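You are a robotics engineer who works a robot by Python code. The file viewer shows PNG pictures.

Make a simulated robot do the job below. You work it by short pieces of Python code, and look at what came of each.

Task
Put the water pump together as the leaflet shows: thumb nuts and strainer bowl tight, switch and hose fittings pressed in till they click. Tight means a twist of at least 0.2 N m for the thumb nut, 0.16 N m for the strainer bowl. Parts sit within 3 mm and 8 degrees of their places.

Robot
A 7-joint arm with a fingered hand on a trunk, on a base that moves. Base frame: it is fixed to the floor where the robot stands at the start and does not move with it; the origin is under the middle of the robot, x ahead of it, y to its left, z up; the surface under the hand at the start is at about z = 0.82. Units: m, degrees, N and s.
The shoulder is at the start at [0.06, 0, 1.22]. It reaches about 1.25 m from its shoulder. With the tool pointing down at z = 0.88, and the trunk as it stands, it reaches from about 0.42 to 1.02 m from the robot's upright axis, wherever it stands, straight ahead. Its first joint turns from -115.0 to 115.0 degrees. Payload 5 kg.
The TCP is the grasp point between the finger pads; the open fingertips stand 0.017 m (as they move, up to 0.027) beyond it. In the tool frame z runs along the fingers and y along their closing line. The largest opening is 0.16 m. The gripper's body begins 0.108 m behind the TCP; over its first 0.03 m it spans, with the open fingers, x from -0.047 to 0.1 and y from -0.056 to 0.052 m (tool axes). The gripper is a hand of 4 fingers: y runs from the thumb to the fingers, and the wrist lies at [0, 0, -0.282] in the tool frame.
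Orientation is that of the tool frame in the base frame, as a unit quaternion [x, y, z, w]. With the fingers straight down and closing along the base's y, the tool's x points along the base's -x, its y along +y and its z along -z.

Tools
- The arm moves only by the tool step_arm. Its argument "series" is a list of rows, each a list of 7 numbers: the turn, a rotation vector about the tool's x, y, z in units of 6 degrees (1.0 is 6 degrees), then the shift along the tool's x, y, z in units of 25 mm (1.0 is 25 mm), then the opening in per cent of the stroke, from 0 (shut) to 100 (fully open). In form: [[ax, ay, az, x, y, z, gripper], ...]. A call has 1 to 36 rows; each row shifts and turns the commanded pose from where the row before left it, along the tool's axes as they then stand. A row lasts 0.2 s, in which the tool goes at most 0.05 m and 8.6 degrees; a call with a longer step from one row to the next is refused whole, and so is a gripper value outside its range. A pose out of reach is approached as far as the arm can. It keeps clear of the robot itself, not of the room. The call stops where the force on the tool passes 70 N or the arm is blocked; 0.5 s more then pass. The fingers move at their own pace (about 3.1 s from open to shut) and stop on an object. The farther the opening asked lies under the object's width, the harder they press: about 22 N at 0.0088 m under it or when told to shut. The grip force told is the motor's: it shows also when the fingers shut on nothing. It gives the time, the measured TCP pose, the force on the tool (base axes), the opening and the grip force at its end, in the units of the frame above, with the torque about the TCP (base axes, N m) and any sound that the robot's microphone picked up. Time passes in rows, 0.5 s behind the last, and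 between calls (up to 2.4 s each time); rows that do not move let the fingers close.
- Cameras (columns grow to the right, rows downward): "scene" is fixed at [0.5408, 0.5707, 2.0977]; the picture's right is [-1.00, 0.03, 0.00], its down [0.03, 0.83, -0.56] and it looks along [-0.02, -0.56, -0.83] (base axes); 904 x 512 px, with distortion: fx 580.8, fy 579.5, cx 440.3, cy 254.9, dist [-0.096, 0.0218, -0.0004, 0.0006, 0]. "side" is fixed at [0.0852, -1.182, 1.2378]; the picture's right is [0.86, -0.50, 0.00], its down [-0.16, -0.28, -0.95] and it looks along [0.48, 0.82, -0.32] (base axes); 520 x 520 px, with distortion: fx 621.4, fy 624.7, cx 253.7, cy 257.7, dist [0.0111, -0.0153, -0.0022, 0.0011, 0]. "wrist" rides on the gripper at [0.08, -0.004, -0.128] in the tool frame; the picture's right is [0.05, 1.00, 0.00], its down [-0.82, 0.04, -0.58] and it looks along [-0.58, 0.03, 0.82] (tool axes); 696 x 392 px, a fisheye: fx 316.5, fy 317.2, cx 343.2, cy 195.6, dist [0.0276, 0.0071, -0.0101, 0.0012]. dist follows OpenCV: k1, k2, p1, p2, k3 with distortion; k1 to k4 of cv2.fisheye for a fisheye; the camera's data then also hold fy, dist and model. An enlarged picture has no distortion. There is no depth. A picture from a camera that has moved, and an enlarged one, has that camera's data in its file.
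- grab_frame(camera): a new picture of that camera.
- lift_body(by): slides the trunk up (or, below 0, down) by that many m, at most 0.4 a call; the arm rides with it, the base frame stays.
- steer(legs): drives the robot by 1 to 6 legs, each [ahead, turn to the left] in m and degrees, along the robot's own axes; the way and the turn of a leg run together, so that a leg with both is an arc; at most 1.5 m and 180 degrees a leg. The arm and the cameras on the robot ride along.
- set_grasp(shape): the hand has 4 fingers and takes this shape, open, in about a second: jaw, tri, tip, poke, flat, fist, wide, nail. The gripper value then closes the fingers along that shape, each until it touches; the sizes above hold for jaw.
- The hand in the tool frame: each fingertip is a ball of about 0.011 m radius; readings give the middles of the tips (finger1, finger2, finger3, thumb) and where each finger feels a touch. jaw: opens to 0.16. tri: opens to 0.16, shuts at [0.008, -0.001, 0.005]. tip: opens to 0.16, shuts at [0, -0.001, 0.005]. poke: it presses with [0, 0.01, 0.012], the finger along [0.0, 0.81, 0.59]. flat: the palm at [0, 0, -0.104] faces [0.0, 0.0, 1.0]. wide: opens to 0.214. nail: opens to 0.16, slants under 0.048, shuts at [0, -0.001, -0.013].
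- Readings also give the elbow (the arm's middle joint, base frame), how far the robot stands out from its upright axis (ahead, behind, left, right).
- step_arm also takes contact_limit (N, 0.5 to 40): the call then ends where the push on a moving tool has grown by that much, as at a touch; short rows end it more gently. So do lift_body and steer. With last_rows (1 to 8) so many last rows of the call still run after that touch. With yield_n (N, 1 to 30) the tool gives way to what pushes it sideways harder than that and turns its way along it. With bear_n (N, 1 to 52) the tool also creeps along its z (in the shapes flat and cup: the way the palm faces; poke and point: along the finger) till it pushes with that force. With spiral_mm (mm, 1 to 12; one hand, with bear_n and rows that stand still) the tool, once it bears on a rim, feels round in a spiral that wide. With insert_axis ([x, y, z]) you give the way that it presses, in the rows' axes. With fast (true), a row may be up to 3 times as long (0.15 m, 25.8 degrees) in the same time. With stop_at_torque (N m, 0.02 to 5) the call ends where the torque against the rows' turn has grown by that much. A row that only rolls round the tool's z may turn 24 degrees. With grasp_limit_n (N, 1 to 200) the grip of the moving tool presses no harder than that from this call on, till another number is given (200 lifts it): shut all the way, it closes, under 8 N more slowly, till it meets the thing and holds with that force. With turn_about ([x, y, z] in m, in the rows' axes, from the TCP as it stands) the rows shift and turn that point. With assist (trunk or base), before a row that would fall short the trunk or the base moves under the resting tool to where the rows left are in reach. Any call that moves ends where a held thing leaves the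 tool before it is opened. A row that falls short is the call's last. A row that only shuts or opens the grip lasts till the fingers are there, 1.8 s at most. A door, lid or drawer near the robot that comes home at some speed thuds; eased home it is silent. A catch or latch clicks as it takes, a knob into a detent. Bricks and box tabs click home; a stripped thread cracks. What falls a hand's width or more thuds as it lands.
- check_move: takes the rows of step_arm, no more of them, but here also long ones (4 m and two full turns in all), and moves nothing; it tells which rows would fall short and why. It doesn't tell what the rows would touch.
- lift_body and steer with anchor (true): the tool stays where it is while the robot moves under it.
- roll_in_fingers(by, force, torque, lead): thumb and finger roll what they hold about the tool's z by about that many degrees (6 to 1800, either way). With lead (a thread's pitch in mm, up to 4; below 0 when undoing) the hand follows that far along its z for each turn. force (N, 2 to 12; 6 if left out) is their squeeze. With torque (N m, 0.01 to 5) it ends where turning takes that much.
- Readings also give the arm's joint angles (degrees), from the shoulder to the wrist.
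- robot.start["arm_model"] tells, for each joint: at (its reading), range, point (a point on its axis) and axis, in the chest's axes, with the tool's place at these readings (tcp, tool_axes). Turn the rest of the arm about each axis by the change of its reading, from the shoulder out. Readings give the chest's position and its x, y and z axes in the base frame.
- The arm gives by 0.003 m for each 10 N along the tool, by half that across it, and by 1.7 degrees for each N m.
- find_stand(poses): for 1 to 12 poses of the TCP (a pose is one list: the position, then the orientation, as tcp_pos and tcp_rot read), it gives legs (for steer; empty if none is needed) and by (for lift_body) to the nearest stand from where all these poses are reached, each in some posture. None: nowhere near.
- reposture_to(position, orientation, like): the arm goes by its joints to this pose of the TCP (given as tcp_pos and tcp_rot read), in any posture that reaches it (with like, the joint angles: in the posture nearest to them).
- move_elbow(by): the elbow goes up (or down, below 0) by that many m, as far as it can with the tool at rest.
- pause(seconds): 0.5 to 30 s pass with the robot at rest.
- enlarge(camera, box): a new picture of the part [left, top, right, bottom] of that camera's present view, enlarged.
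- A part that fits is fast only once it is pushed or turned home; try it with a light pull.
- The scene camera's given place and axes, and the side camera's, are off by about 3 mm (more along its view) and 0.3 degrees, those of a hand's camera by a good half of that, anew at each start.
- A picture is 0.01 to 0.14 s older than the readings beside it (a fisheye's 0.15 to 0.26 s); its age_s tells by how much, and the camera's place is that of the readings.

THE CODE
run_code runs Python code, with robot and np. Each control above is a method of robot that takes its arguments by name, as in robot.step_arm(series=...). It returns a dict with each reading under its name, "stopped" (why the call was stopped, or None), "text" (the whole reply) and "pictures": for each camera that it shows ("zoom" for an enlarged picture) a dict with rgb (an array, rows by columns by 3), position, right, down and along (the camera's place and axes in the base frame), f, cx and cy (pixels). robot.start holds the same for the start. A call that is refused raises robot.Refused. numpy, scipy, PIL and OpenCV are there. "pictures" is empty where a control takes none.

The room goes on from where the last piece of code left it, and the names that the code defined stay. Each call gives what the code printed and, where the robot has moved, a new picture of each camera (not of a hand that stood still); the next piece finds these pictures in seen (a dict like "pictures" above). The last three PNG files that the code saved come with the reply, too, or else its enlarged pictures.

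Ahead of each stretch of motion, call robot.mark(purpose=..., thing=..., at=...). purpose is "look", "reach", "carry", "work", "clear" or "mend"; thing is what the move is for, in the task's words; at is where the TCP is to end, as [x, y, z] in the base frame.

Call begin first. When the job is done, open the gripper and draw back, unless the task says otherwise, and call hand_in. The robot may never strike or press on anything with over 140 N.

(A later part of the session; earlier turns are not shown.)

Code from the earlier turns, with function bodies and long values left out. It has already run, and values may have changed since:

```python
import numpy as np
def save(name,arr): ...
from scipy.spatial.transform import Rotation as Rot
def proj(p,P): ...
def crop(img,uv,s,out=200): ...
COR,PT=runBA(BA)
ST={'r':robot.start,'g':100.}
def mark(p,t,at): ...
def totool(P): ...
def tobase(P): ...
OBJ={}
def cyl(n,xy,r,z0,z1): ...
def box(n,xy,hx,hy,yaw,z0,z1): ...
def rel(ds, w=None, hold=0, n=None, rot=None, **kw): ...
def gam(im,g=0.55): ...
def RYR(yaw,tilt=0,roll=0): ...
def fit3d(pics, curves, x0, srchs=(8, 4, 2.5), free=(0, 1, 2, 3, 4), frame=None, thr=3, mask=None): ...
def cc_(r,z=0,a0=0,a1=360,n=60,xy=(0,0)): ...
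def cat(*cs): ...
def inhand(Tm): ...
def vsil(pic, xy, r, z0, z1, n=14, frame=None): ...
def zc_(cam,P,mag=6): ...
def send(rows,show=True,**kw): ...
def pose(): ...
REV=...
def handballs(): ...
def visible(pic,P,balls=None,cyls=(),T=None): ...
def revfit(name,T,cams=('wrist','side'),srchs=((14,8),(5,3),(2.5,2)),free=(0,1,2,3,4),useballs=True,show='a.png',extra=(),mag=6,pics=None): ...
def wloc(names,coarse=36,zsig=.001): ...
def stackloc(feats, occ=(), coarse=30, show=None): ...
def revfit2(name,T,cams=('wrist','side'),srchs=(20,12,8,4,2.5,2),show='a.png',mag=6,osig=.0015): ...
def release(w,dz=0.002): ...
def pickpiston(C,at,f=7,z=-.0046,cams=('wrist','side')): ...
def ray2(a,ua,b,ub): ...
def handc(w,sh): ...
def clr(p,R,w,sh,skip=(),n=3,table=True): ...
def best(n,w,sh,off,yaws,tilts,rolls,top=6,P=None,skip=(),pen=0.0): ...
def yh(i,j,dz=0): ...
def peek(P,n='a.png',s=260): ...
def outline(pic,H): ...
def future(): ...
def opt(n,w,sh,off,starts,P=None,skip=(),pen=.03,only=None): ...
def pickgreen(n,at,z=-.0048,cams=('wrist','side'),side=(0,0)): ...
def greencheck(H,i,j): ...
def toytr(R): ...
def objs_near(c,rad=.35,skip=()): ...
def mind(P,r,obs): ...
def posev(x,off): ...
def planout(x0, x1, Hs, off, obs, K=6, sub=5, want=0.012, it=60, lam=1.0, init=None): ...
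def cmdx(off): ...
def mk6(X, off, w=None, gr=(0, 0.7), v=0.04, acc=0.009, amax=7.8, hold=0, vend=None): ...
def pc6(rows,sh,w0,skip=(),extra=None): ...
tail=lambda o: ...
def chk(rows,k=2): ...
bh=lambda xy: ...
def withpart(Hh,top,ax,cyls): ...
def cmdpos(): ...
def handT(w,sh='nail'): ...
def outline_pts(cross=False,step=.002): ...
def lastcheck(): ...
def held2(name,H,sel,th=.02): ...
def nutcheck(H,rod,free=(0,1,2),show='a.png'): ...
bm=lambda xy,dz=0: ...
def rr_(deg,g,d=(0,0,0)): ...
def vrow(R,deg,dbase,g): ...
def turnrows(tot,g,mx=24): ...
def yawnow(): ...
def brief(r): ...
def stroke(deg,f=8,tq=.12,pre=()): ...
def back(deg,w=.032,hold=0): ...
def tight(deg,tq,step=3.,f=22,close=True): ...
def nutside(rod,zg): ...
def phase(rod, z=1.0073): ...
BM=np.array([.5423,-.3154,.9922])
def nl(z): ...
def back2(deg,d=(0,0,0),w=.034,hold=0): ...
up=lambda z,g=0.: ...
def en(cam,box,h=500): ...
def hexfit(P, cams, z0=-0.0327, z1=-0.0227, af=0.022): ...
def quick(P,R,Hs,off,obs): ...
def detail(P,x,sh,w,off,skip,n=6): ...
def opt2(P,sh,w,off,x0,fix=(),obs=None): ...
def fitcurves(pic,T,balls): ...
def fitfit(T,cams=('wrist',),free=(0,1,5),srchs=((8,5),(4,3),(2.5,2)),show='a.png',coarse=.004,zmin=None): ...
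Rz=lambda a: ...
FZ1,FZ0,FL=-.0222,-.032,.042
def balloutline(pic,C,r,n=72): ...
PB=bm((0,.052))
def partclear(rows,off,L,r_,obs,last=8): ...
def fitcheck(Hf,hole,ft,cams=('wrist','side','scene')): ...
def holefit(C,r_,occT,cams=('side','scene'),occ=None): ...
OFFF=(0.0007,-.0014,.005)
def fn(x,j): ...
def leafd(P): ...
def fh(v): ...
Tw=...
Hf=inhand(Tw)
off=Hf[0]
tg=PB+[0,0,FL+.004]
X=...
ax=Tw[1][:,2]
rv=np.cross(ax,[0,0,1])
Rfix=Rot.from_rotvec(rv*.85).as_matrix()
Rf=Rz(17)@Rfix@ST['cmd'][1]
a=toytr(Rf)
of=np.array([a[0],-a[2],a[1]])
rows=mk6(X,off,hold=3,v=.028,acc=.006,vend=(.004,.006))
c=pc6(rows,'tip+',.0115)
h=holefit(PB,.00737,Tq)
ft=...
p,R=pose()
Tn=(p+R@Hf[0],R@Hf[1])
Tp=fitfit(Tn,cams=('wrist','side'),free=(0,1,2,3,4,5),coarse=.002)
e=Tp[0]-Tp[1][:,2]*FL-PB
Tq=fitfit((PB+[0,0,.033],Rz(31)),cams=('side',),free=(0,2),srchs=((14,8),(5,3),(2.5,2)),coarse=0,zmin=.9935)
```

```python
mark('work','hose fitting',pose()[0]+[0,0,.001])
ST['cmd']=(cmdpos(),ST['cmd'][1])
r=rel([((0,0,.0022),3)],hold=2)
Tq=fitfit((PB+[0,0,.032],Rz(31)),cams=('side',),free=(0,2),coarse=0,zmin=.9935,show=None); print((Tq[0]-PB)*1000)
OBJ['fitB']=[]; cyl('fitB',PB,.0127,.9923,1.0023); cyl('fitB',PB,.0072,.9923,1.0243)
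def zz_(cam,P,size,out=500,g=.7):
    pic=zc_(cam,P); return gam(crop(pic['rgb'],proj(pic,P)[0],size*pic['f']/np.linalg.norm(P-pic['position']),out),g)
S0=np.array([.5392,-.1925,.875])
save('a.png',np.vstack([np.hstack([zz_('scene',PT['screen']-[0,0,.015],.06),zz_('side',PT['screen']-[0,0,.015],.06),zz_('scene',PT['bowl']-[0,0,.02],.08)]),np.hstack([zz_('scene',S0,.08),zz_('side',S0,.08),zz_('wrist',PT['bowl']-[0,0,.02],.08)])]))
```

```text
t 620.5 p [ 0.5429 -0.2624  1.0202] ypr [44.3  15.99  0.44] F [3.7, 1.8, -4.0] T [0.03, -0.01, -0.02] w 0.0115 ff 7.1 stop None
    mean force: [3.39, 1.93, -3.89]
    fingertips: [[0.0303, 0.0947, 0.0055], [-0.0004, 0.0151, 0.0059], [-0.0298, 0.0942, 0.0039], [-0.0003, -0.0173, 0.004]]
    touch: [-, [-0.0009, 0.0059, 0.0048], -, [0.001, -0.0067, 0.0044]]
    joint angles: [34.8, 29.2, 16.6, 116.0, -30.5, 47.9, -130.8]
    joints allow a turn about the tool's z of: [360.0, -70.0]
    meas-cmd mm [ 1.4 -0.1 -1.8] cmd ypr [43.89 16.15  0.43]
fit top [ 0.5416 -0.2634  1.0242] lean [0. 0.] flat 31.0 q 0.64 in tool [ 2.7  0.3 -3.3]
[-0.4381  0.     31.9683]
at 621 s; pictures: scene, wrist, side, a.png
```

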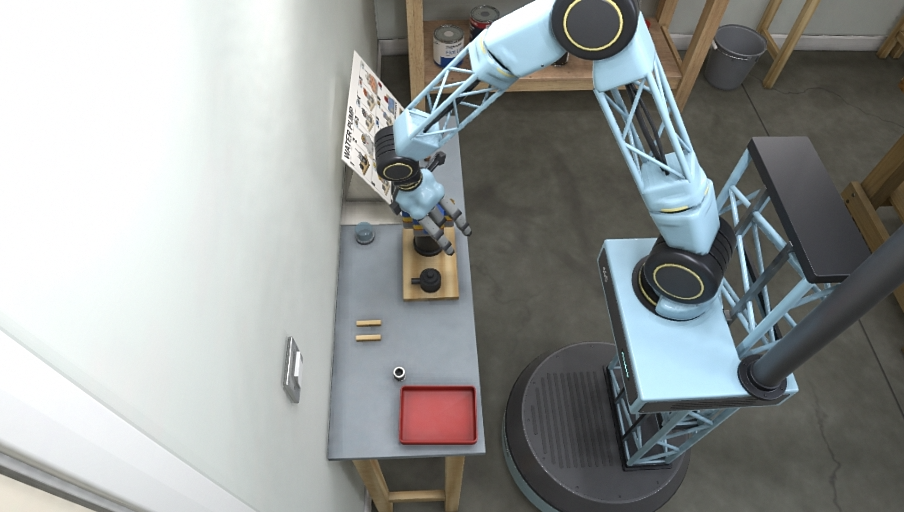

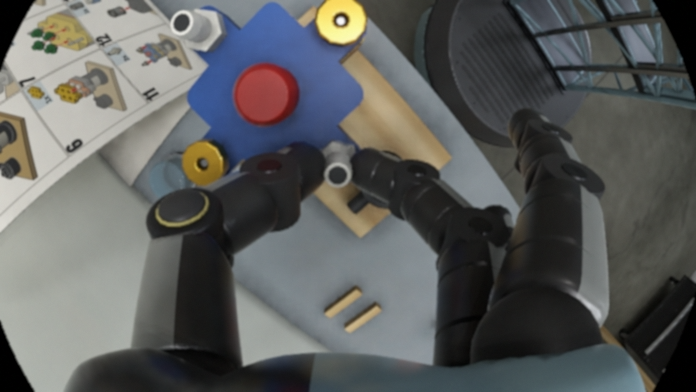

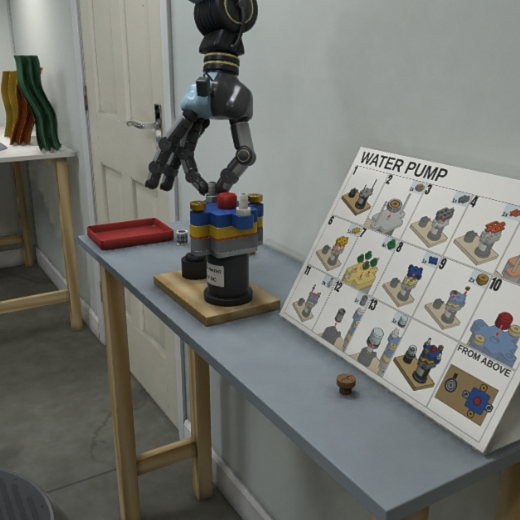

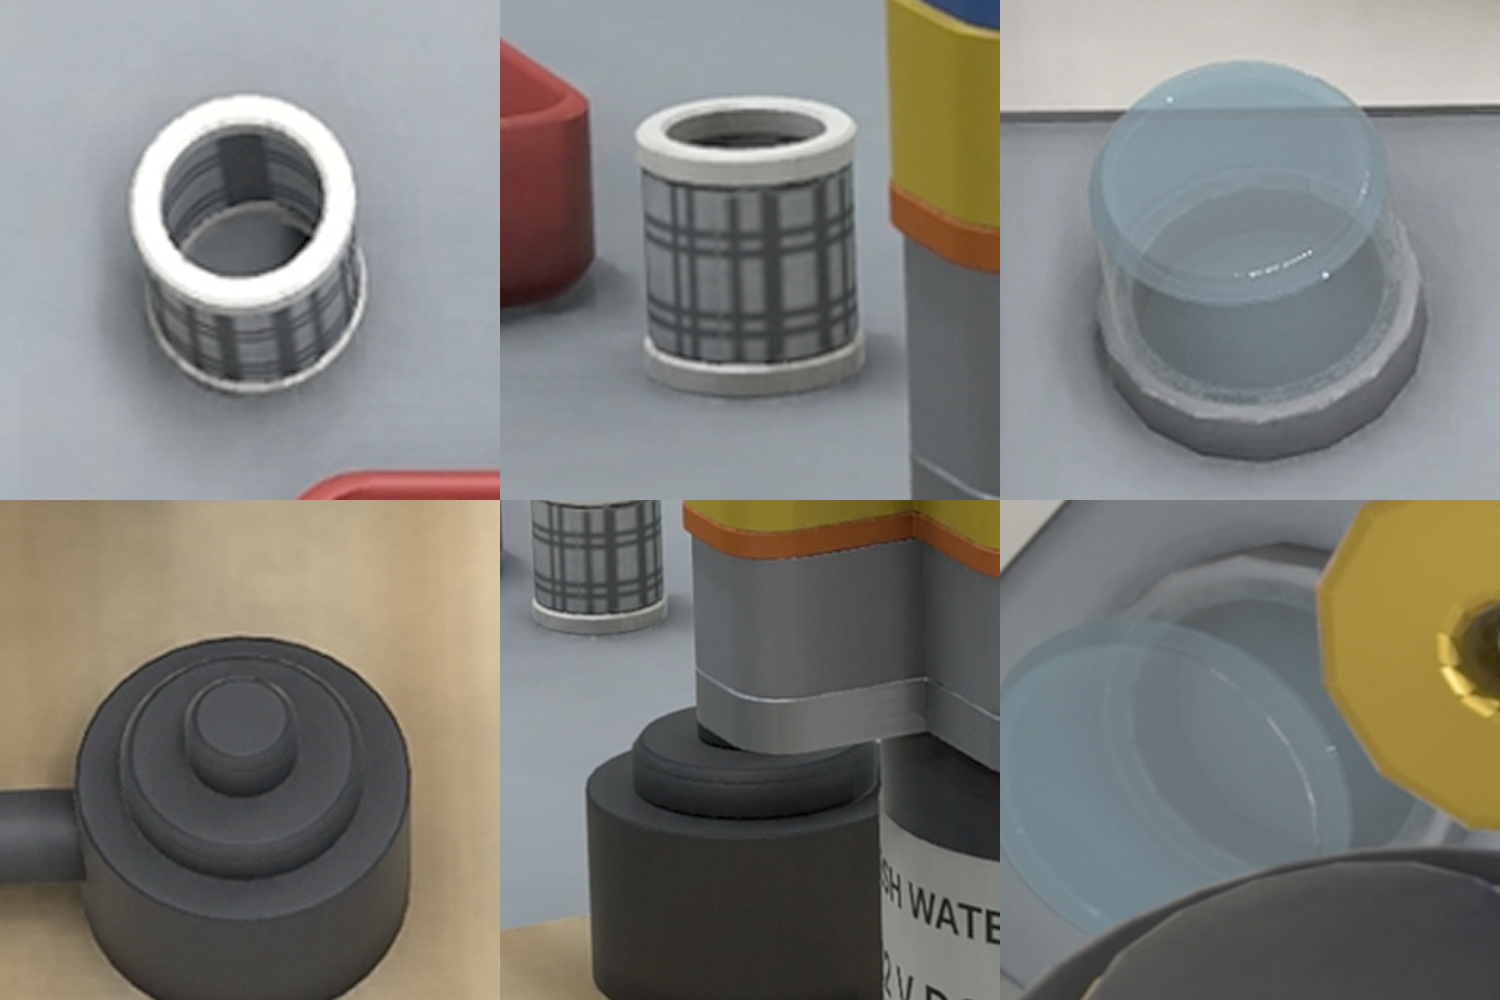

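```python
Tsn=revfit('screen',(PT['screen'],np.eye(3)),cams=('scene','side'),srchs=((6,4),(3,2),(2,2)),free=(0,1,2),show='a.png',useballs=False)
REV['str']=[(.0075,-.001,0),(.009,-.010,-.002),(.019,-.020,-.0105),(.0267,-.053,-.020)]
Tst=revfit('str',(np.array([.5392,-.1925,.889]),np.eye(3)),cams=('scene',),srchs=((6,4),(3,2),(2,2)),free=(0,1),show='b.png',useballs=False)
OBJ['screen']=[]; cyl('screen',Tsn[0],.013,.8195,.849)
ob1=objs_near(PT['screen'],skip=['screen']); STRP=np.array([.5392,-.1925,.879]); ob2=objs_near(STRP,skip=['screen'])
for t in (0,):
  for y in range(100,-261,-20):
    print(y,t,round(quick(PT['screen']-[0,0,.008],RYR(y,t),handc(.038,'tip+'),OFFF,ob1)*1000),detail(STRP+[0,0,.0295-.008],(y,t,0),'tip+',.038,OFFF,['screen','strainer'],2))
```

```text
screen top [0.619  0.0497 0.8488] lean xy deg [0. 0.] q 0.82 views 2 in tool [-309.2  169.6   91. ]
str top [ 0.5405 -0.1917  0.889 ] lean xy deg [0. 0.] q 0.72 views 1 in tool [-82.   51.5 113.4]
100 0 9 [(2.2, 'fitB', (86, -4, -135)), (18.8, 'red', (86, -4, -135))]
80 0 -4 [(2.8, 'fitB', (86, -4, -135)), (18.5, 'red', (86, -4, -135))]
60 0 -5 [(4.4, 'fitB', (28, -36, -125)), (19.4, 'blue', (28, -36, -125))]
40 0 -3 [(-1.4, 'fitB', (28, -36, -125)), (9.3, 'blue', (0, -53, -85))]
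20 0 -12 [(-10.0, 'blue', (0, -62, -64)), (-1.1, 'fitB', (0, -53, -85))]
0 0 -8 [(-15.1, 'blue', (0, -57, -75)), (-9.0, 'fitB', (0, -53, -85))]
-20 0 -5 [(-6.9, 'blue', (0, -57, -75)), (1.1, 'fitB', (0, -53, -85))]
-40 0 9 [(-2.1, 'fitB', (-28, -36, -125)), (12.0, 'blue', (0, -53, -85))]
-60 0 9 [(5.6, 'fitB', (-28, -36, -125)), (19.3, 'blue', (-28, -36, -125))]
-80 0 9 [(2.2, 'fitB', (-58, -8, -130)), (25.9, 'blue', (-28, 0, -125))]
-100 0 9 [(2.2, 'fitB', (-58, 8, -130)), (21.6, 'blue', (-30, 45, -102))]
-120 0 6 [(3.2, 'fitB', (-28, 32, -125)), (5.4, 'blue', (-30, 51, -99))]
-140 0 -2 [(-17.2, 'yellow', (-30, 91, -56)), (-16.7, 'grey', (-30, 91, -34))]
-160 0 -8 [(-28.0, 'motor', (-30, 110, -3)), (-21.1, 'grey', (-30, 107, -35))]
-180 0 -10 [(-21.1, 'grey', (-26, 107, -35)), (-18.8, 'yellow', (30, 91, -56))]
-200 0 -1 [(-28.0, 'motor', (30, 110, -3)), (-22.5, 'blue', (30, 66, -76))]
-220 0 9 [(-13.7, 'yellow', (30, 87, -61)), (-12.6, 'grey', (30, 86, -44))]
-240 0 9 [(7.0, 'fitB', (28, 32, -125)), (10.2, 'blue', (30, 45, -102))]
-260 0 9 [(2.2, 'fitB', (86, -4, -135)), (18.8, 'red', (86, -4, -135))]
at 621 s; pictures: a.png, b.png
```

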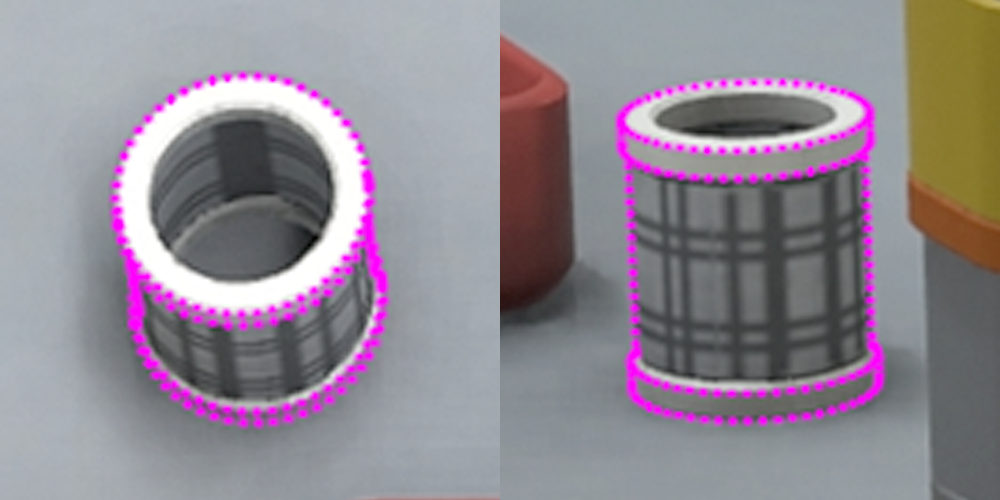

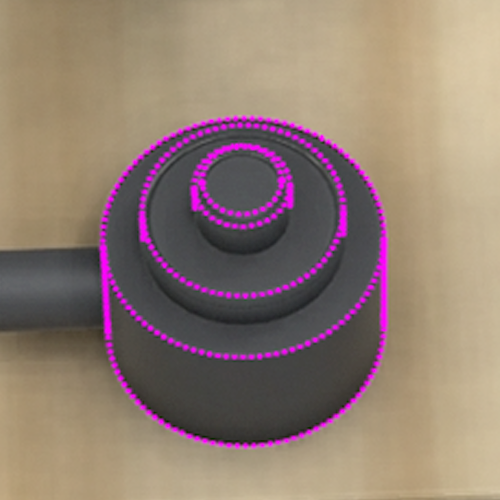

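```python
STRP=np.array([.5405,-.1917,.879]); OBJ['strainer']=[]; cyl('strainer',STRP,.0267,.8192,.869); cyl('strainer',STRP,.019,.8192,.879); cyl('strainer',STRP,.009,.8192,.889); box('strainer',(.576,-.1917),.013,.008,0,.845,.861)
PS=np.array([.619,.0497,.8488])
for y in (80,90,100,110,120):
  for t in (-6,-9,-12):
    print(y,t,'pick',detail(PS-[0,0,.007],(y,t,0),'tip+',.038,OFFF,['screen'],2),'place',detail(STRP+[0,0,.0295-.007],(y,t,0),'tip+',.036,OFFF,['screen','strainer'],2))
```

```text
80 -6 pick [(-3.9, 'tray', (-30, 95, 4)), (5.6, 'trayfloor', (-30, 95, 4))] place [(7.7, 'fitB', (86, -4, -135)), (34.9, 'red', (86, -4, -135))]
80 -9 pick [(-4.0, 'tray', (-30, 95, 4)), (4.0, 'trayfloor', (-30, 95, 4))] place [(11.6, 'fitB', (86, -4, -135)), (42.3, 'blue', (28, -36, -125))]
80 -12 pick [(-4.3, 'tray', (-30, 95, 4)), (2.4, 'trayfloor', (-30, 95, 4))] place [(16.2, 'fitB', (86, -4, -135)), (46.0, 'blue', (86, -4, -135))]
90 -6 pick [(-7.1, 'tray', (-30, 95, -3)), (8.6, 'table', (-30, 95, 4))] place [(7.3, 'fitB', (86, -4, -135)), (33.5, 'red', (86, -4, -135))]
90 -9 pick [(-7.8, 'tray', (-30, 95, -3)), (7.0, 'table', (-30, 95, 4))] place [(10.9, 'fitB', (86, -4, -135)), (41.7, 'red', (86, -4, -135))]
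90 -12 pick [(-7.9, 'tray', (-30, 110, -3)), (5.4, 'table', (-30, 95, 4))] place [(15.5, 'fitB', (86, -4, -135)), (46.0, 'blue', (86, -4, -135))]
100 -6 pick [(8.6, 'table', (-30, 95, 4)), (9.8, 'tray', (-30, 95, -3))] place [(8.1, 'fitB', (86, -4, -135)), (35.4, 'blue', (30, 45, -102))]
100 -9 pick [(7.0, 'table', (-30, 95, 4)), (9.5, 'tray', (-30, 95, -3))] place [(12.1, 'fitB', (86, -4, -135)), (40.2, 'blue', (30, 45, -102))]
100 -12 pick [(5.4, 'table', (-30, 95, 4)), (8.8, 'tray', (-30, 96, -10))] place [(16.9, 'fitB', (86, -4, -135)), (45.1, 'blue', (30, 45, -102))]
110 -6 pick [(8.6, 'table', (-30, 95, 4)), (25.1, 'tray', (0, -32, 4))] place [(13.5, 'fitB', (86, -4, -135)), (27.6, 'blue', (30, 45, -102))]
110 -9 pick [(7.0, 'table', (-30, 95, 4)), (25.0, 'tray', (0, -32, 4))] place [(16.6, 'fitB', (86, -4, -135)), (32.1, 'blue', (30, 56, -89))]
110 -12 pick [(5.4, 'table', (-30, 95, 4)), (25.0, 'tray', (0, -32, 4))] place [(20.7, 'fitB', (86, -4, -135)), (36.3, 'blue', (30, 56, -89))]
120 -6 pick [(8.6, 'table', (-30, 95, 4)), (20.3, 'tray', (0, -32, 4))] place [(18.2, 'blue', (30, 56, -89)), (19.3, 'yellow', (34, 83, -66))]
120 -9 pick [(7.0, 'table', (-30, 95, 4)), (20.2, 'tray', (0, -32, 4))] place [(22.5, 'blue', (30, 56, -89)), (23.2, 'yellow', (34, 83, -66))]
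120 -12 pick [(5.4, 'table', (-30, 95, 4)), (20.1, 'tray', (0, -34, 0))] place [(25.4, 'flange', (30, 95, -3)), (26.4, 'fitB', (86, -4, -135))]
at 621 s; pictures: none, as the robot has not moved
```

```python
mark('clear','hose fitting',ST['cmd'][0]+[0,0,.03])
r=send([[0,0,0,0,0,0,.027/.0016]],show=False,grasp_limit_n=200); brief(r)
ST['cmd']=(cmdpos(),ST['cmd'][1])
xs=cmdx(OFFF); xg=np.r_[PS-[0,0,.007],108,-10,0]; xh=xg+[0,0,.022,0,0,0]
X=[xs,xs+[0,0,.026,0,0,0],[.555,-.20,1.055,62,-14,0],[.595,-.03,.98,98,-11,0],xh+[-.001,-.004,.03,-1,0,0],xh]
rows=mk6(X,OFFF,w=.038,gr=(.25,.7),hold=3); c=pc6(rows,'tip',.027); c2=pc6(rows,'tip+',.027); print(len(rows),c,c2)
t=robot.check_move(series=rows)['text']; print(t[:200])
assert 'every row' in t and c[0][0]>3 and c2[1][0]>6
mark('reach','strainer screen',posev(xg,OFFF)[0])
r=send(rows)
wloc(['screen'])
Tw=revfit('screen',(PS,np.eye(3)),cams=('wrist',),srchs=((12,8),(4,3),(2.5,2)),free=(0,1),show='a.png')
```

```text
t 623.0 yaw 44.0 p [0.5434, -0.2629, 1.0199] F [0.7, -0.1, -0.2] T [-0.03, -0.01, 0.01] w 0.0268 ff 0.1 touch None stop None []
19 [(4.7, 'fitB', 0), (9.2, 'red', 0), (10.6, 'screen', 15), (16.0, 'blue', 0), (25.1, 'nutF', 0), (30.9, 'tray', 15)] [(4.7, 'fitB', 0), (6.8, 'screen', 15), (9.2, 'red', 0), (16.0, 'blue', 0), (25.1, 'nutF', 0), (27.6, 'tray', 15)]
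every row is in reach
fingertips at the last pose, as now bent (base frame): [[0.507, -0.013, 0.888], [0.594, 0.043, 0.863], [0.489, 0.043, 0.877], [0.641, 0.059, 0.865]]
t 626.8 p [0.6164 0.0516 0.8704] ypr [108.08  10.05  -0.02] F [0.8, -0.1, 0.7] T [0.02, -0.02, -0.03] w 0.0372 ff 0.0 stop None
    mean force: [-0.01, -0.09, -0.06]
    fingertips: [[0.0303, 0.1243, -0.014], [0.0002, 0.0284, 0.006], [-0.0295, 0.1247, -0.0146], [-0.0001, -0.0326, 0.0049]]
    joint angles: [8.1, 43.4, 21.9, 120.2, -58.1, 29.5, -136.1]
    joints allow a turn about the tool's z of: [360.0, -40.0]
    meas-cmd mm [-0.8  0.9  1.8] cmd ypr [108.  10.   0.]
wloc ['screen'] [2.  1.1 0. ] res [ 0. -0.]
true-cmd [-2.8 -0.2  1.8]
screen top [0.619  0.0498 0.8488] lean xy deg [0. 0.] q 0.87 views 1 in tool [-1.6 -4.1 21.6]
at 627 s; pictures: scene, wrist, side, a.png
```

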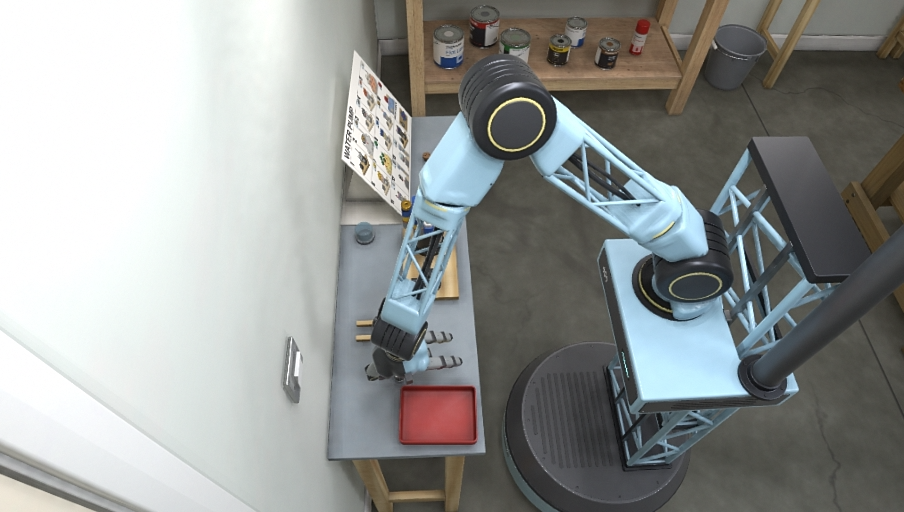

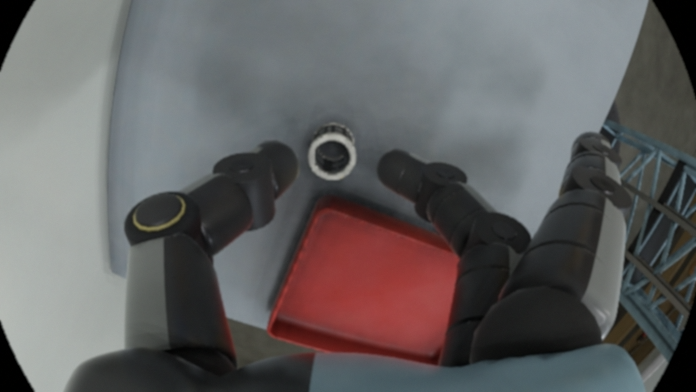

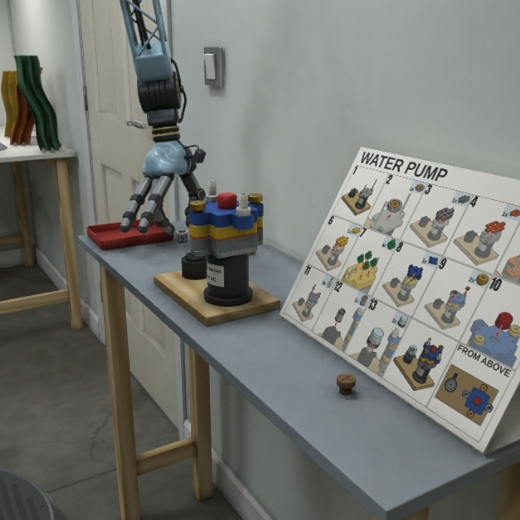

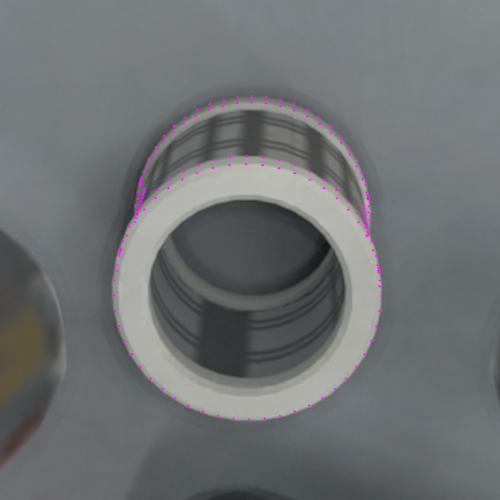

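```python
p,R=pose(); d=R@(totool(Tw[0]-[0,0,.007])-np.array([.0008,-.0014,.005])); print(d*1000,ST['r']['elbow'])
d[:2]*=.75
r=rel([(d*[1,1,0]+[0,0,-.009],2),((0,0,d[2]+.011),3),((0,0,-.002),1)],w=.034,hold=2)
Tw=revfit('screen',(PS,np.eye(3)),cams=('wrist',),srchs=((24,14),(6,3),(2.5,2)),free=(0,1),show=None)
Tw2=revfit('screen',Tw,cams=('wrist',),srchs=((4,3),(2.5,2)),free=(0,1,2),show='a.png')
print('grip point in tool',totool(Tw2[0]-[0,0,.007])*1000,totool(Tw[0]-[0,0,.007])*1000)
```

```text
[  2.7061   0.3511 -23.7982] [0.4337, -0.0384, 1.5559]
t 628.5 p [0.6178 0.0521 0.844 ] ypr [108.17  10.02  -0.06] F [0.3, -0.5, 0.4] T [-0.02, 0.04, 0.02] w 0.0345 ff 0.1 stop None
    mean force: [0.11, -0.04, -0.49]
    fingertips: [[0.0298, 0.1212, -0.0121], [-0.0005, 0.0273, 0.0056], [-0.0302, 0.1214, -0.0124], [-0.0003, -0.0303, 0.0037]]
    joint angles: [6.3, 45.8, 19.8, 119.4, -60.4, 27.7, -133.7]
    joints allow a turn about the tool's z of: [360.0, -50.0]
    meas-cmd mm [-1.4  1.1 -0.8] cmd ypr [108.  10.   0.]
screen top [0.6203 0.0507 0.8488] lean xy deg [0. 0.] q 0.77 views 1 in tool [ 2.9 -2.  -4.3]
screen top [0.6202 0.051  0.8476] lean xy deg [0. 0.] q 0.91 views 1 in tool [ 2.4 -1.9 -3.2]
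grip point in tool [ 1.1617 -1.9143  3.7187] [ 1.6948 -1.9536  2.5657]
at 629 s; pictures: scene, wrist, side, a.png
```

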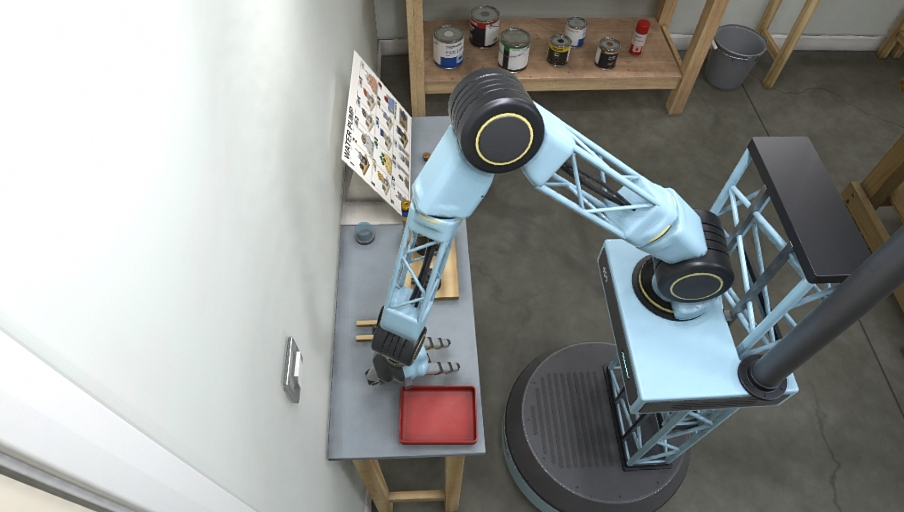

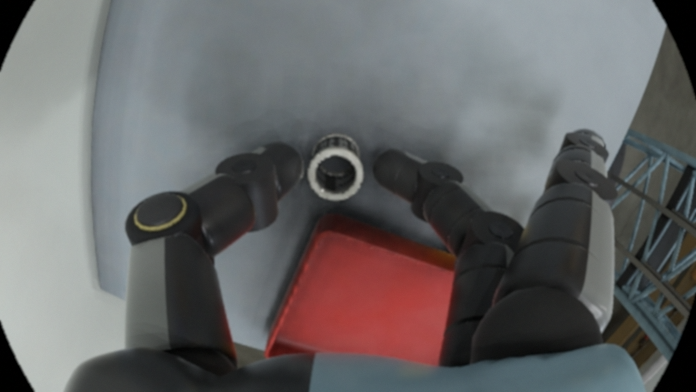

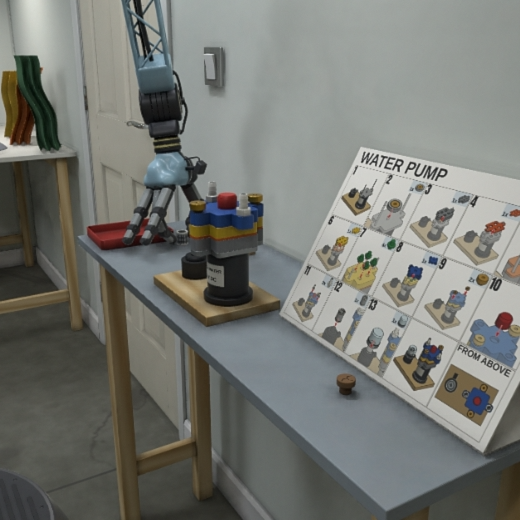

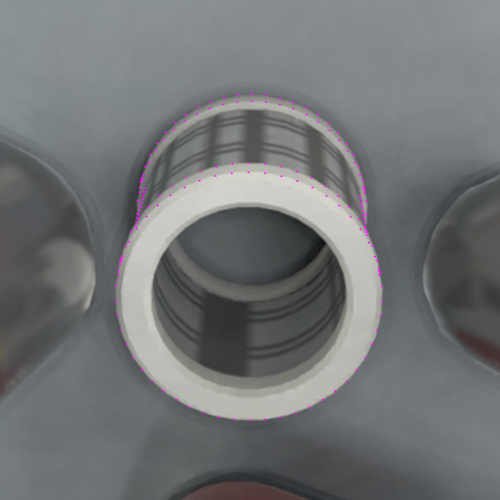

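```python
mark('carry','strainer screen',STRP+[0,0,.028])
R=ST['cmd'][1]
up=lambda z,g=0.: [0,0,0]+[float(v) for v in R.T@np.array([0,0,z])/.025]+[g]
rows=[up(.0005,.030/.0016)]+[up(-.00003)]*5+[up(z) for z in(.002,.005,.008)]+[up(0)]*3
r=send(rows,grasp_limit_n=6)
OBJ['screen']=[]
Tw=revfit('screen',(tobase([.0022,-.0015,-.003]),np.eye(3)),cams=('wrist',),srchs=((16,10),(5,3),(2.5,2)),free=(0,1,2,3,4),show='a.png')
```

```text
t 631.7 p [0.6172 0.0518 0.8619] ypr [108.03  10.    -0.03] F [-0.3, -0.3, 0.1] T [0.02, 0.0, 0.01] w 0.0217 ff 6.3 stop None
    mean force: [-0.06, 0.01, -0.06]
    fingertips: [[0.0295, 0.1011, 0.0033], [0.0, 0.019, 0.0053], [-0.03, 0.1, 0.0025], [-0.0001, -0.0234, 0.0039]]
    touch: [-, [0.002, 0.0109, 0.0058], -, [-0.0009, -0.0139, 0.0037]]
    joint angles: [7.6, 44.2, 21.4, 119.7, -58.6, 29.1, -135.6]
    joints allow a turn about the tool's z of: [360.0, -40.0]
    meas-cmd mm [-2.   0.8  1.7] cmd ypr [108.  10.   0.]
screen top [0.6198 0.0497 0.8647] lean xy deg [ 0.6  -1.72] q 0.81 views 1 in tool [ 3.2 -1.8 -2.3]
at 632 s; pictures: scene, wrist, side, a.png
```

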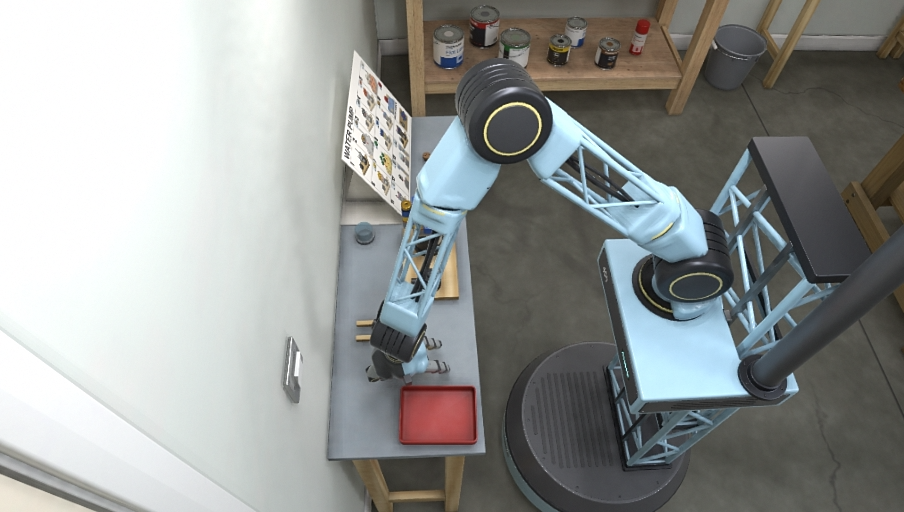

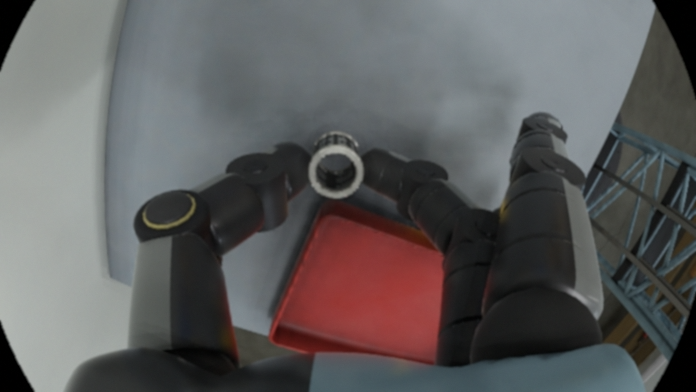

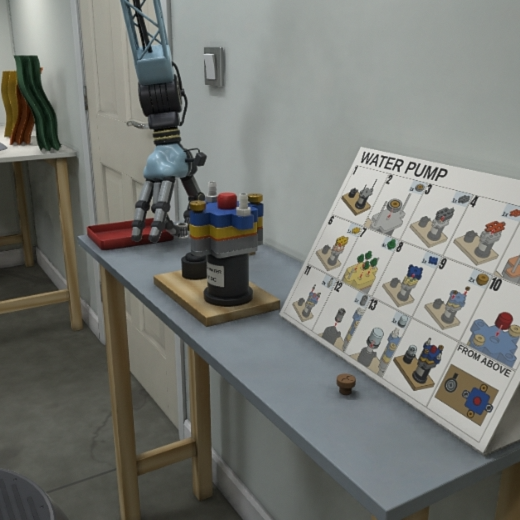

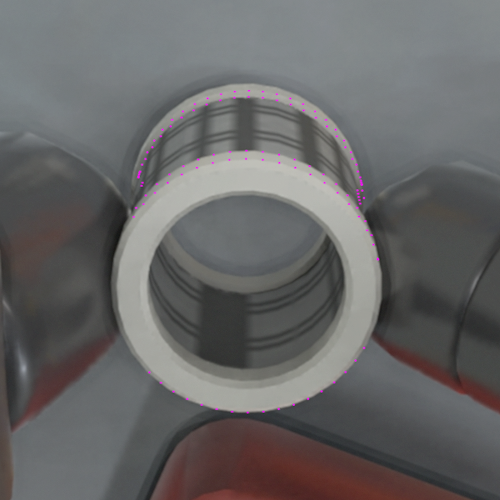

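```python
SL=.0295; RIN=.0093
def scrcurves(pic,T,balls):
    c=T[1].T@(pic['position']-T[0]); cs=[]
    a=cc_(.013,0,n=64); cs.append(a); cs.append(cc_(RIN,0,n=64))
    P,Tn=cc_(RIN,-SL,n=96); Q=P+(c-P)*((0-P[:,2])/(c[2]-P[:,2]))[:,None]; k=np.hypot(Q[:,0],Q[:,1])<RIN-.0008; cs.append((P[k],Tn[k]))
    for z,r_ in ((-SL,.013),):
        P,Tn=cc_(r_,z,n=96); k=(P[:,:2]@c[:2])/np.linalg.norm(c[:2])/r_>.45; cs.append((P[k],Tn[k]))
    P,Tn=cat(*cs); ok=visible(pic,P@T[1].T+T[0],balls); return P[ok],Tn[ok]
def scrfit(T,free=(0,1,2,3,4),srchs=((10,6),(4,3),(2.5,2)),show='a.png'):
    mid=T[0]-T[1][:,2]*.012; pic=zc_('wrist',mid); balls=handballs(); x=np.r_[T[0],Rot.from_matrix(T[1]).as_euler('xyz')]
    for s in srchs: T,x,q,ims=fit3d([pic],[scrcurves(pic,T,balls)],x,srchs=s,free=free,thr=1.2)
    print('screen top',T[0],'lean',np.round(np.degrees(T[1][:2,2]),2),'q',round(q,2),'in tool',np.round(totool(T[0])*1000,1))
    if show: save(show,gam(crop(ims[0],proj(pic,mid)[0],.05*pic['f']/np.linalg.norm(mid-pic['position']),900),.7))
    return T
T0_=(Tw[0],Rot.from_euler('xyz',[-1,0,0],degrees=True).as_matrix())
Tw=scrfit(T0_)
```

```text
screen top [0.6204 0.0483 0.8676] lean [ 0.16 -1.95] q 0.77 in tool [ 5.2 -1.9 -4.9]
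at 632 s; pictures: a.png
```

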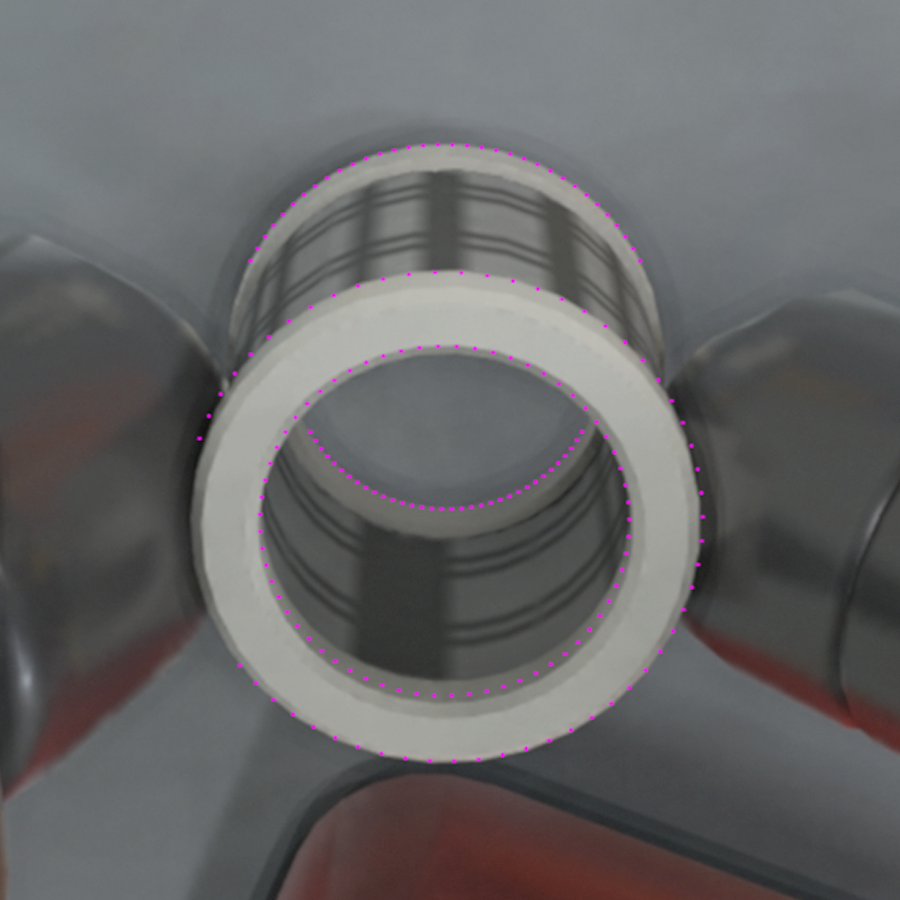

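```python
Tw=scrfit((Tw[0]+[0,.001,-.0022],Tw[1]),free=(0,1,3,4),show=None)
Hs_=inhand(Tw); off=Hs_[0]; xs=cmdx(off)
ax=Tw[1][:,2]; Rfix=Rot.from_rotvec(np.cross(ax,[0,0,1])*.8).as_matrix(); a=toytr(Rz(-2)@Rfix@ST['cmd'][1]); of=np.array([a[0],-a[2],a[1]]); print(of)
tg=STRP+[0,0,.010+.004+SL]
X=[xs,xs+[-.006,-.014,.035,0,0,0],np.r_[.575,-.08,.95,(xs[3:]+of)/2],np.r_[tg+[.003,.016,.018],of],np.r_[tg,of]]
rows=mk6(X,off,hold=3,v=.035,acc=.008,vend=(.004,.006)); c=pc6(rows,'tip+',.022); print(len(rows),c)
print(partclear(rows,off,SL,.013,objs_near(BM,.6),4))
t=robot.check_move(series=rows)['text']; print(t[:200])
print(detail(STRP+[0,0,SL],of,'tip+',.034,off,['screen'],4))
assert 'every row' in t and c[0][0]>8
r=send(rows)
p,R=pose(); Tw=scrfit((p+R@Hs_[0],R@Hs_[1]),free=(0,1,3,4))
```

```text
screen top [0.6201 0.0489 0.8654] lean [-0.2  -2.19] q 0.67 in tool [ 4.2 -1.8 -2.8]
[105.9903 -11.6164   0.6896]
19 [(15.9, 'strainer', 15), (23.2, 'table', 0), (26.3, 'tray', 0), (30.4, 'fitB', 15), (41.6, 'trayfloor', 0), (43.9, 'blue', 15)]
[15. 28. 47. 65. 80. 90. 93. 66. 44. 29. 19. 13.  8.  4.  1.]
every row is in reach
fingertips at the last pose, as now bent (base frame): [[0.449, -0.246, 0.923], [0.52, -0.195, 0.913], [0.434, -0.189, 0.911], [0.561, -0.183, 0.915]]
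[(9.4, 'strainer', (0, -30, 4)), (18.2, 'fitB', (86, -4, -135)), (40.5, 'blue', (30, 56, -89)), (48.9, 'yellow', (34, 83, -66))]
t 635.6 p [ 0.537  -0.1887  0.9185] ypr [106.28  11.67   0.48] F [0.1, 0.4, 0.1] T [-0.03, -0.03, -0.01] w 0.0217 ff 5.9 stop None
    mean force: [0.05, 0.29, -0.15]
    fingertips: [[0.0295, 0.1011, 0.0033], [0.0, 0.019, 0.0053], [-0.03, 0.1, 0.0025], [-0.0001, -0.0234, 0.0039]]
    touch: [-, [0.0025, 0.0111, 0.0063], -, [0.0002, -0.0138, 0.004]]
    joint angles: [31.7, 33.3, 18.1, 130.3, -61.3, 22.8, -155.0]
    joints allow a turn about the tool's z of: [360.0, -20.0]
    meas-cmd mm [-0.7  0.2 -0.4] cmd ypr [106.13  11.62   0.7 ]
screen top [ 0.5397 -0.1912  0.9221] lean [-0.53  0.74] q 0.48 in tool [ 3.9 -1.8 -2.9]
at 636 s; pictures: scene, wrist, side, a.png
```

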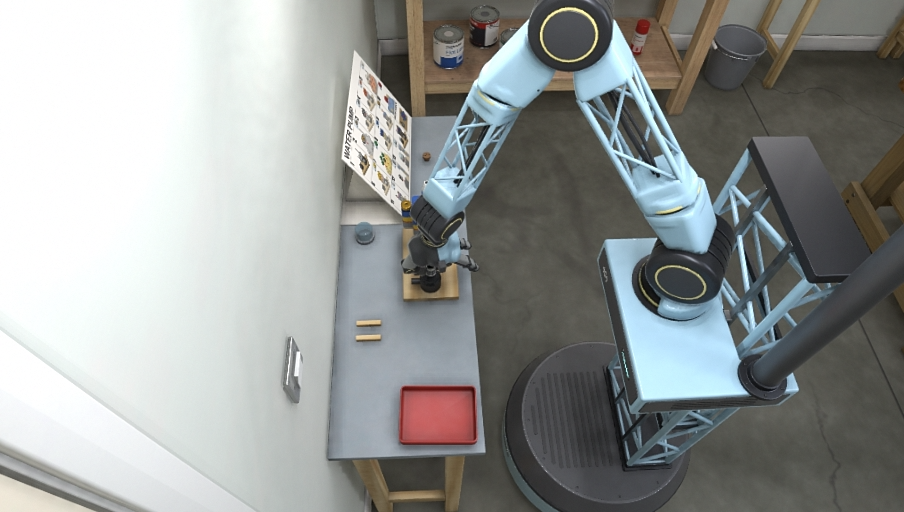

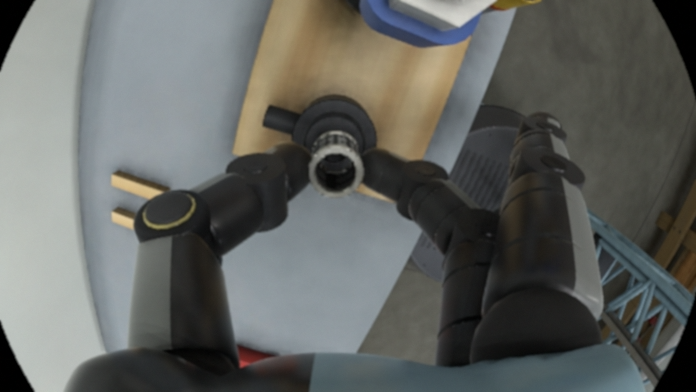

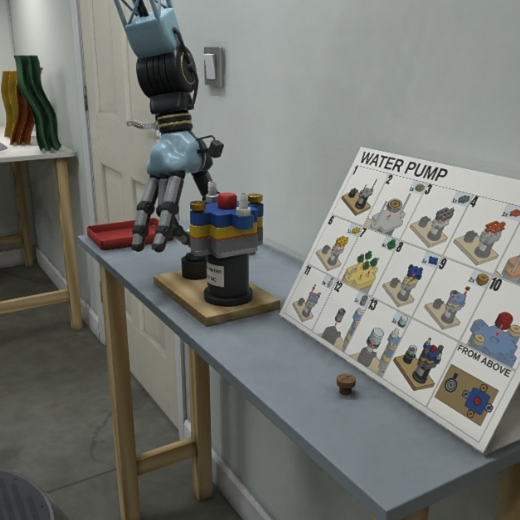

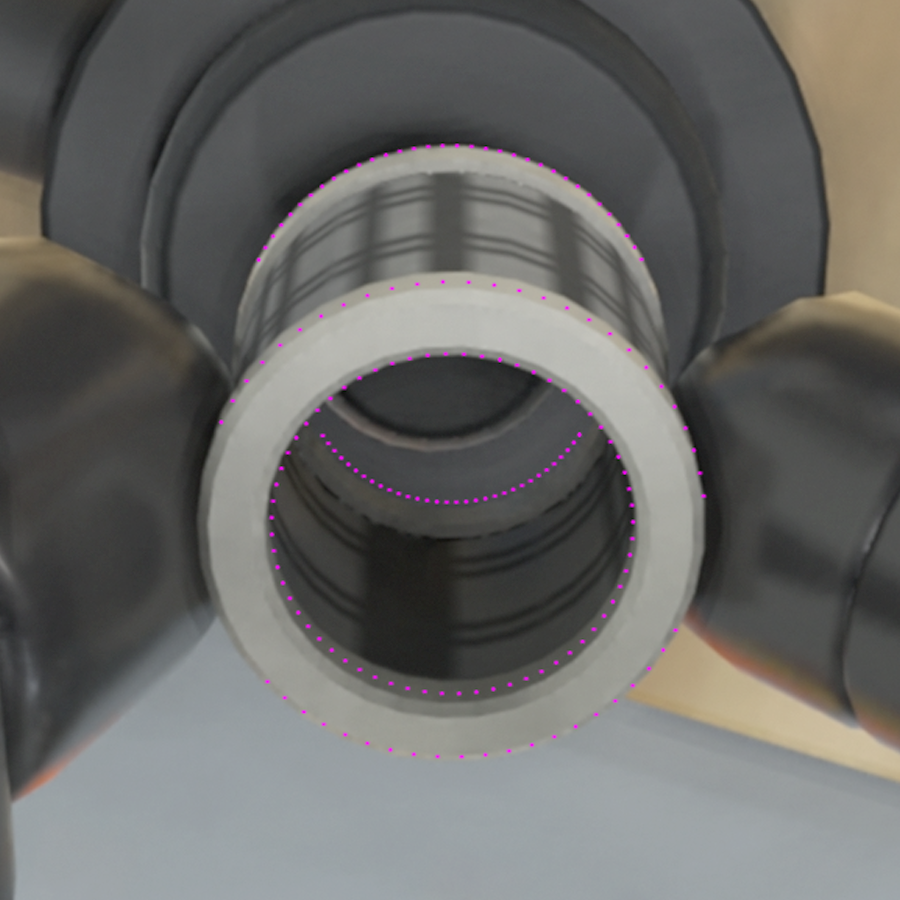

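```python
def strfit(occT,occ,free=(0,1),show='b.png',srchs=((16,10),(6,4),(3,2))):
    C=np.r_[STRP[:2],.869]; pic=zc_('wrist',C+[0,0,.005]); balls=handballs(); x=np.r_[C,0,0,0]; T=(C,np.eye(3))
    for s in srchs:
        P,Tn=cat(cc_(.0267,0,n=120),vsil(pic,(0,0),.0267,-.03,-.002,n=10,frame=T),cc_(.0267,-.0335,n=120),cc_(.019,.0085,n=90))
        ok=visible(pic,P+T[0],balls,[(.0265,-.0335,-.0003),(.0188,0,.0082)],T)&visible(pic,P+T[0],None,occ,occT)
        T,x,q,ims=fit3d([pic],[(P[ok],Tn[ok])],x,srchs=s,free=free,thr=1.2)
    print('strainer',T[0],'q',round(q,2))
    if show: save(show,gam(crop(ims[0],proj(pic,C)[0],.075*pic['f']/np.linalg.norm(C-pic['position']),900),.6))
    return T[0]
Tw3=scrfit(Tw,free=(0,1,2,3,4),show='a.png')
S1=strfit(Tw,[(.0135,-SL,0)]); S2=strfit(Tw,[(.0135,-SL,0)],free=(0,1,2),show=None)
for T_ in (Tw,Tw3):
    for S_ in (S1,S2): print(np.round((T_[0]-T_[1][:,2]*SL-S_-[0,0,.02])*1000,2))
save('c.png',zz_('scene',STRP+[0,0,.015],.07,600,.6))
```

```text
screen top [ 0.54   -0.1921  0.9256] lean [-0.22  0.28] q 0.6 in tool [ 5.5 -1.8 -6.1]
strainer [ 0.5412 -0.1921  0.869 ] q 0.68
strainer [ 0.5409 -0.1919  0.867 ] q 0.62
[-1.22  0.44  3.62]
[-0.94  0.24  5.62]
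[-1.03 -0.2   7.08]
[-0.75 -0.4   9.08]
at 636 s; pictures: a.png, b.png, c.png
```

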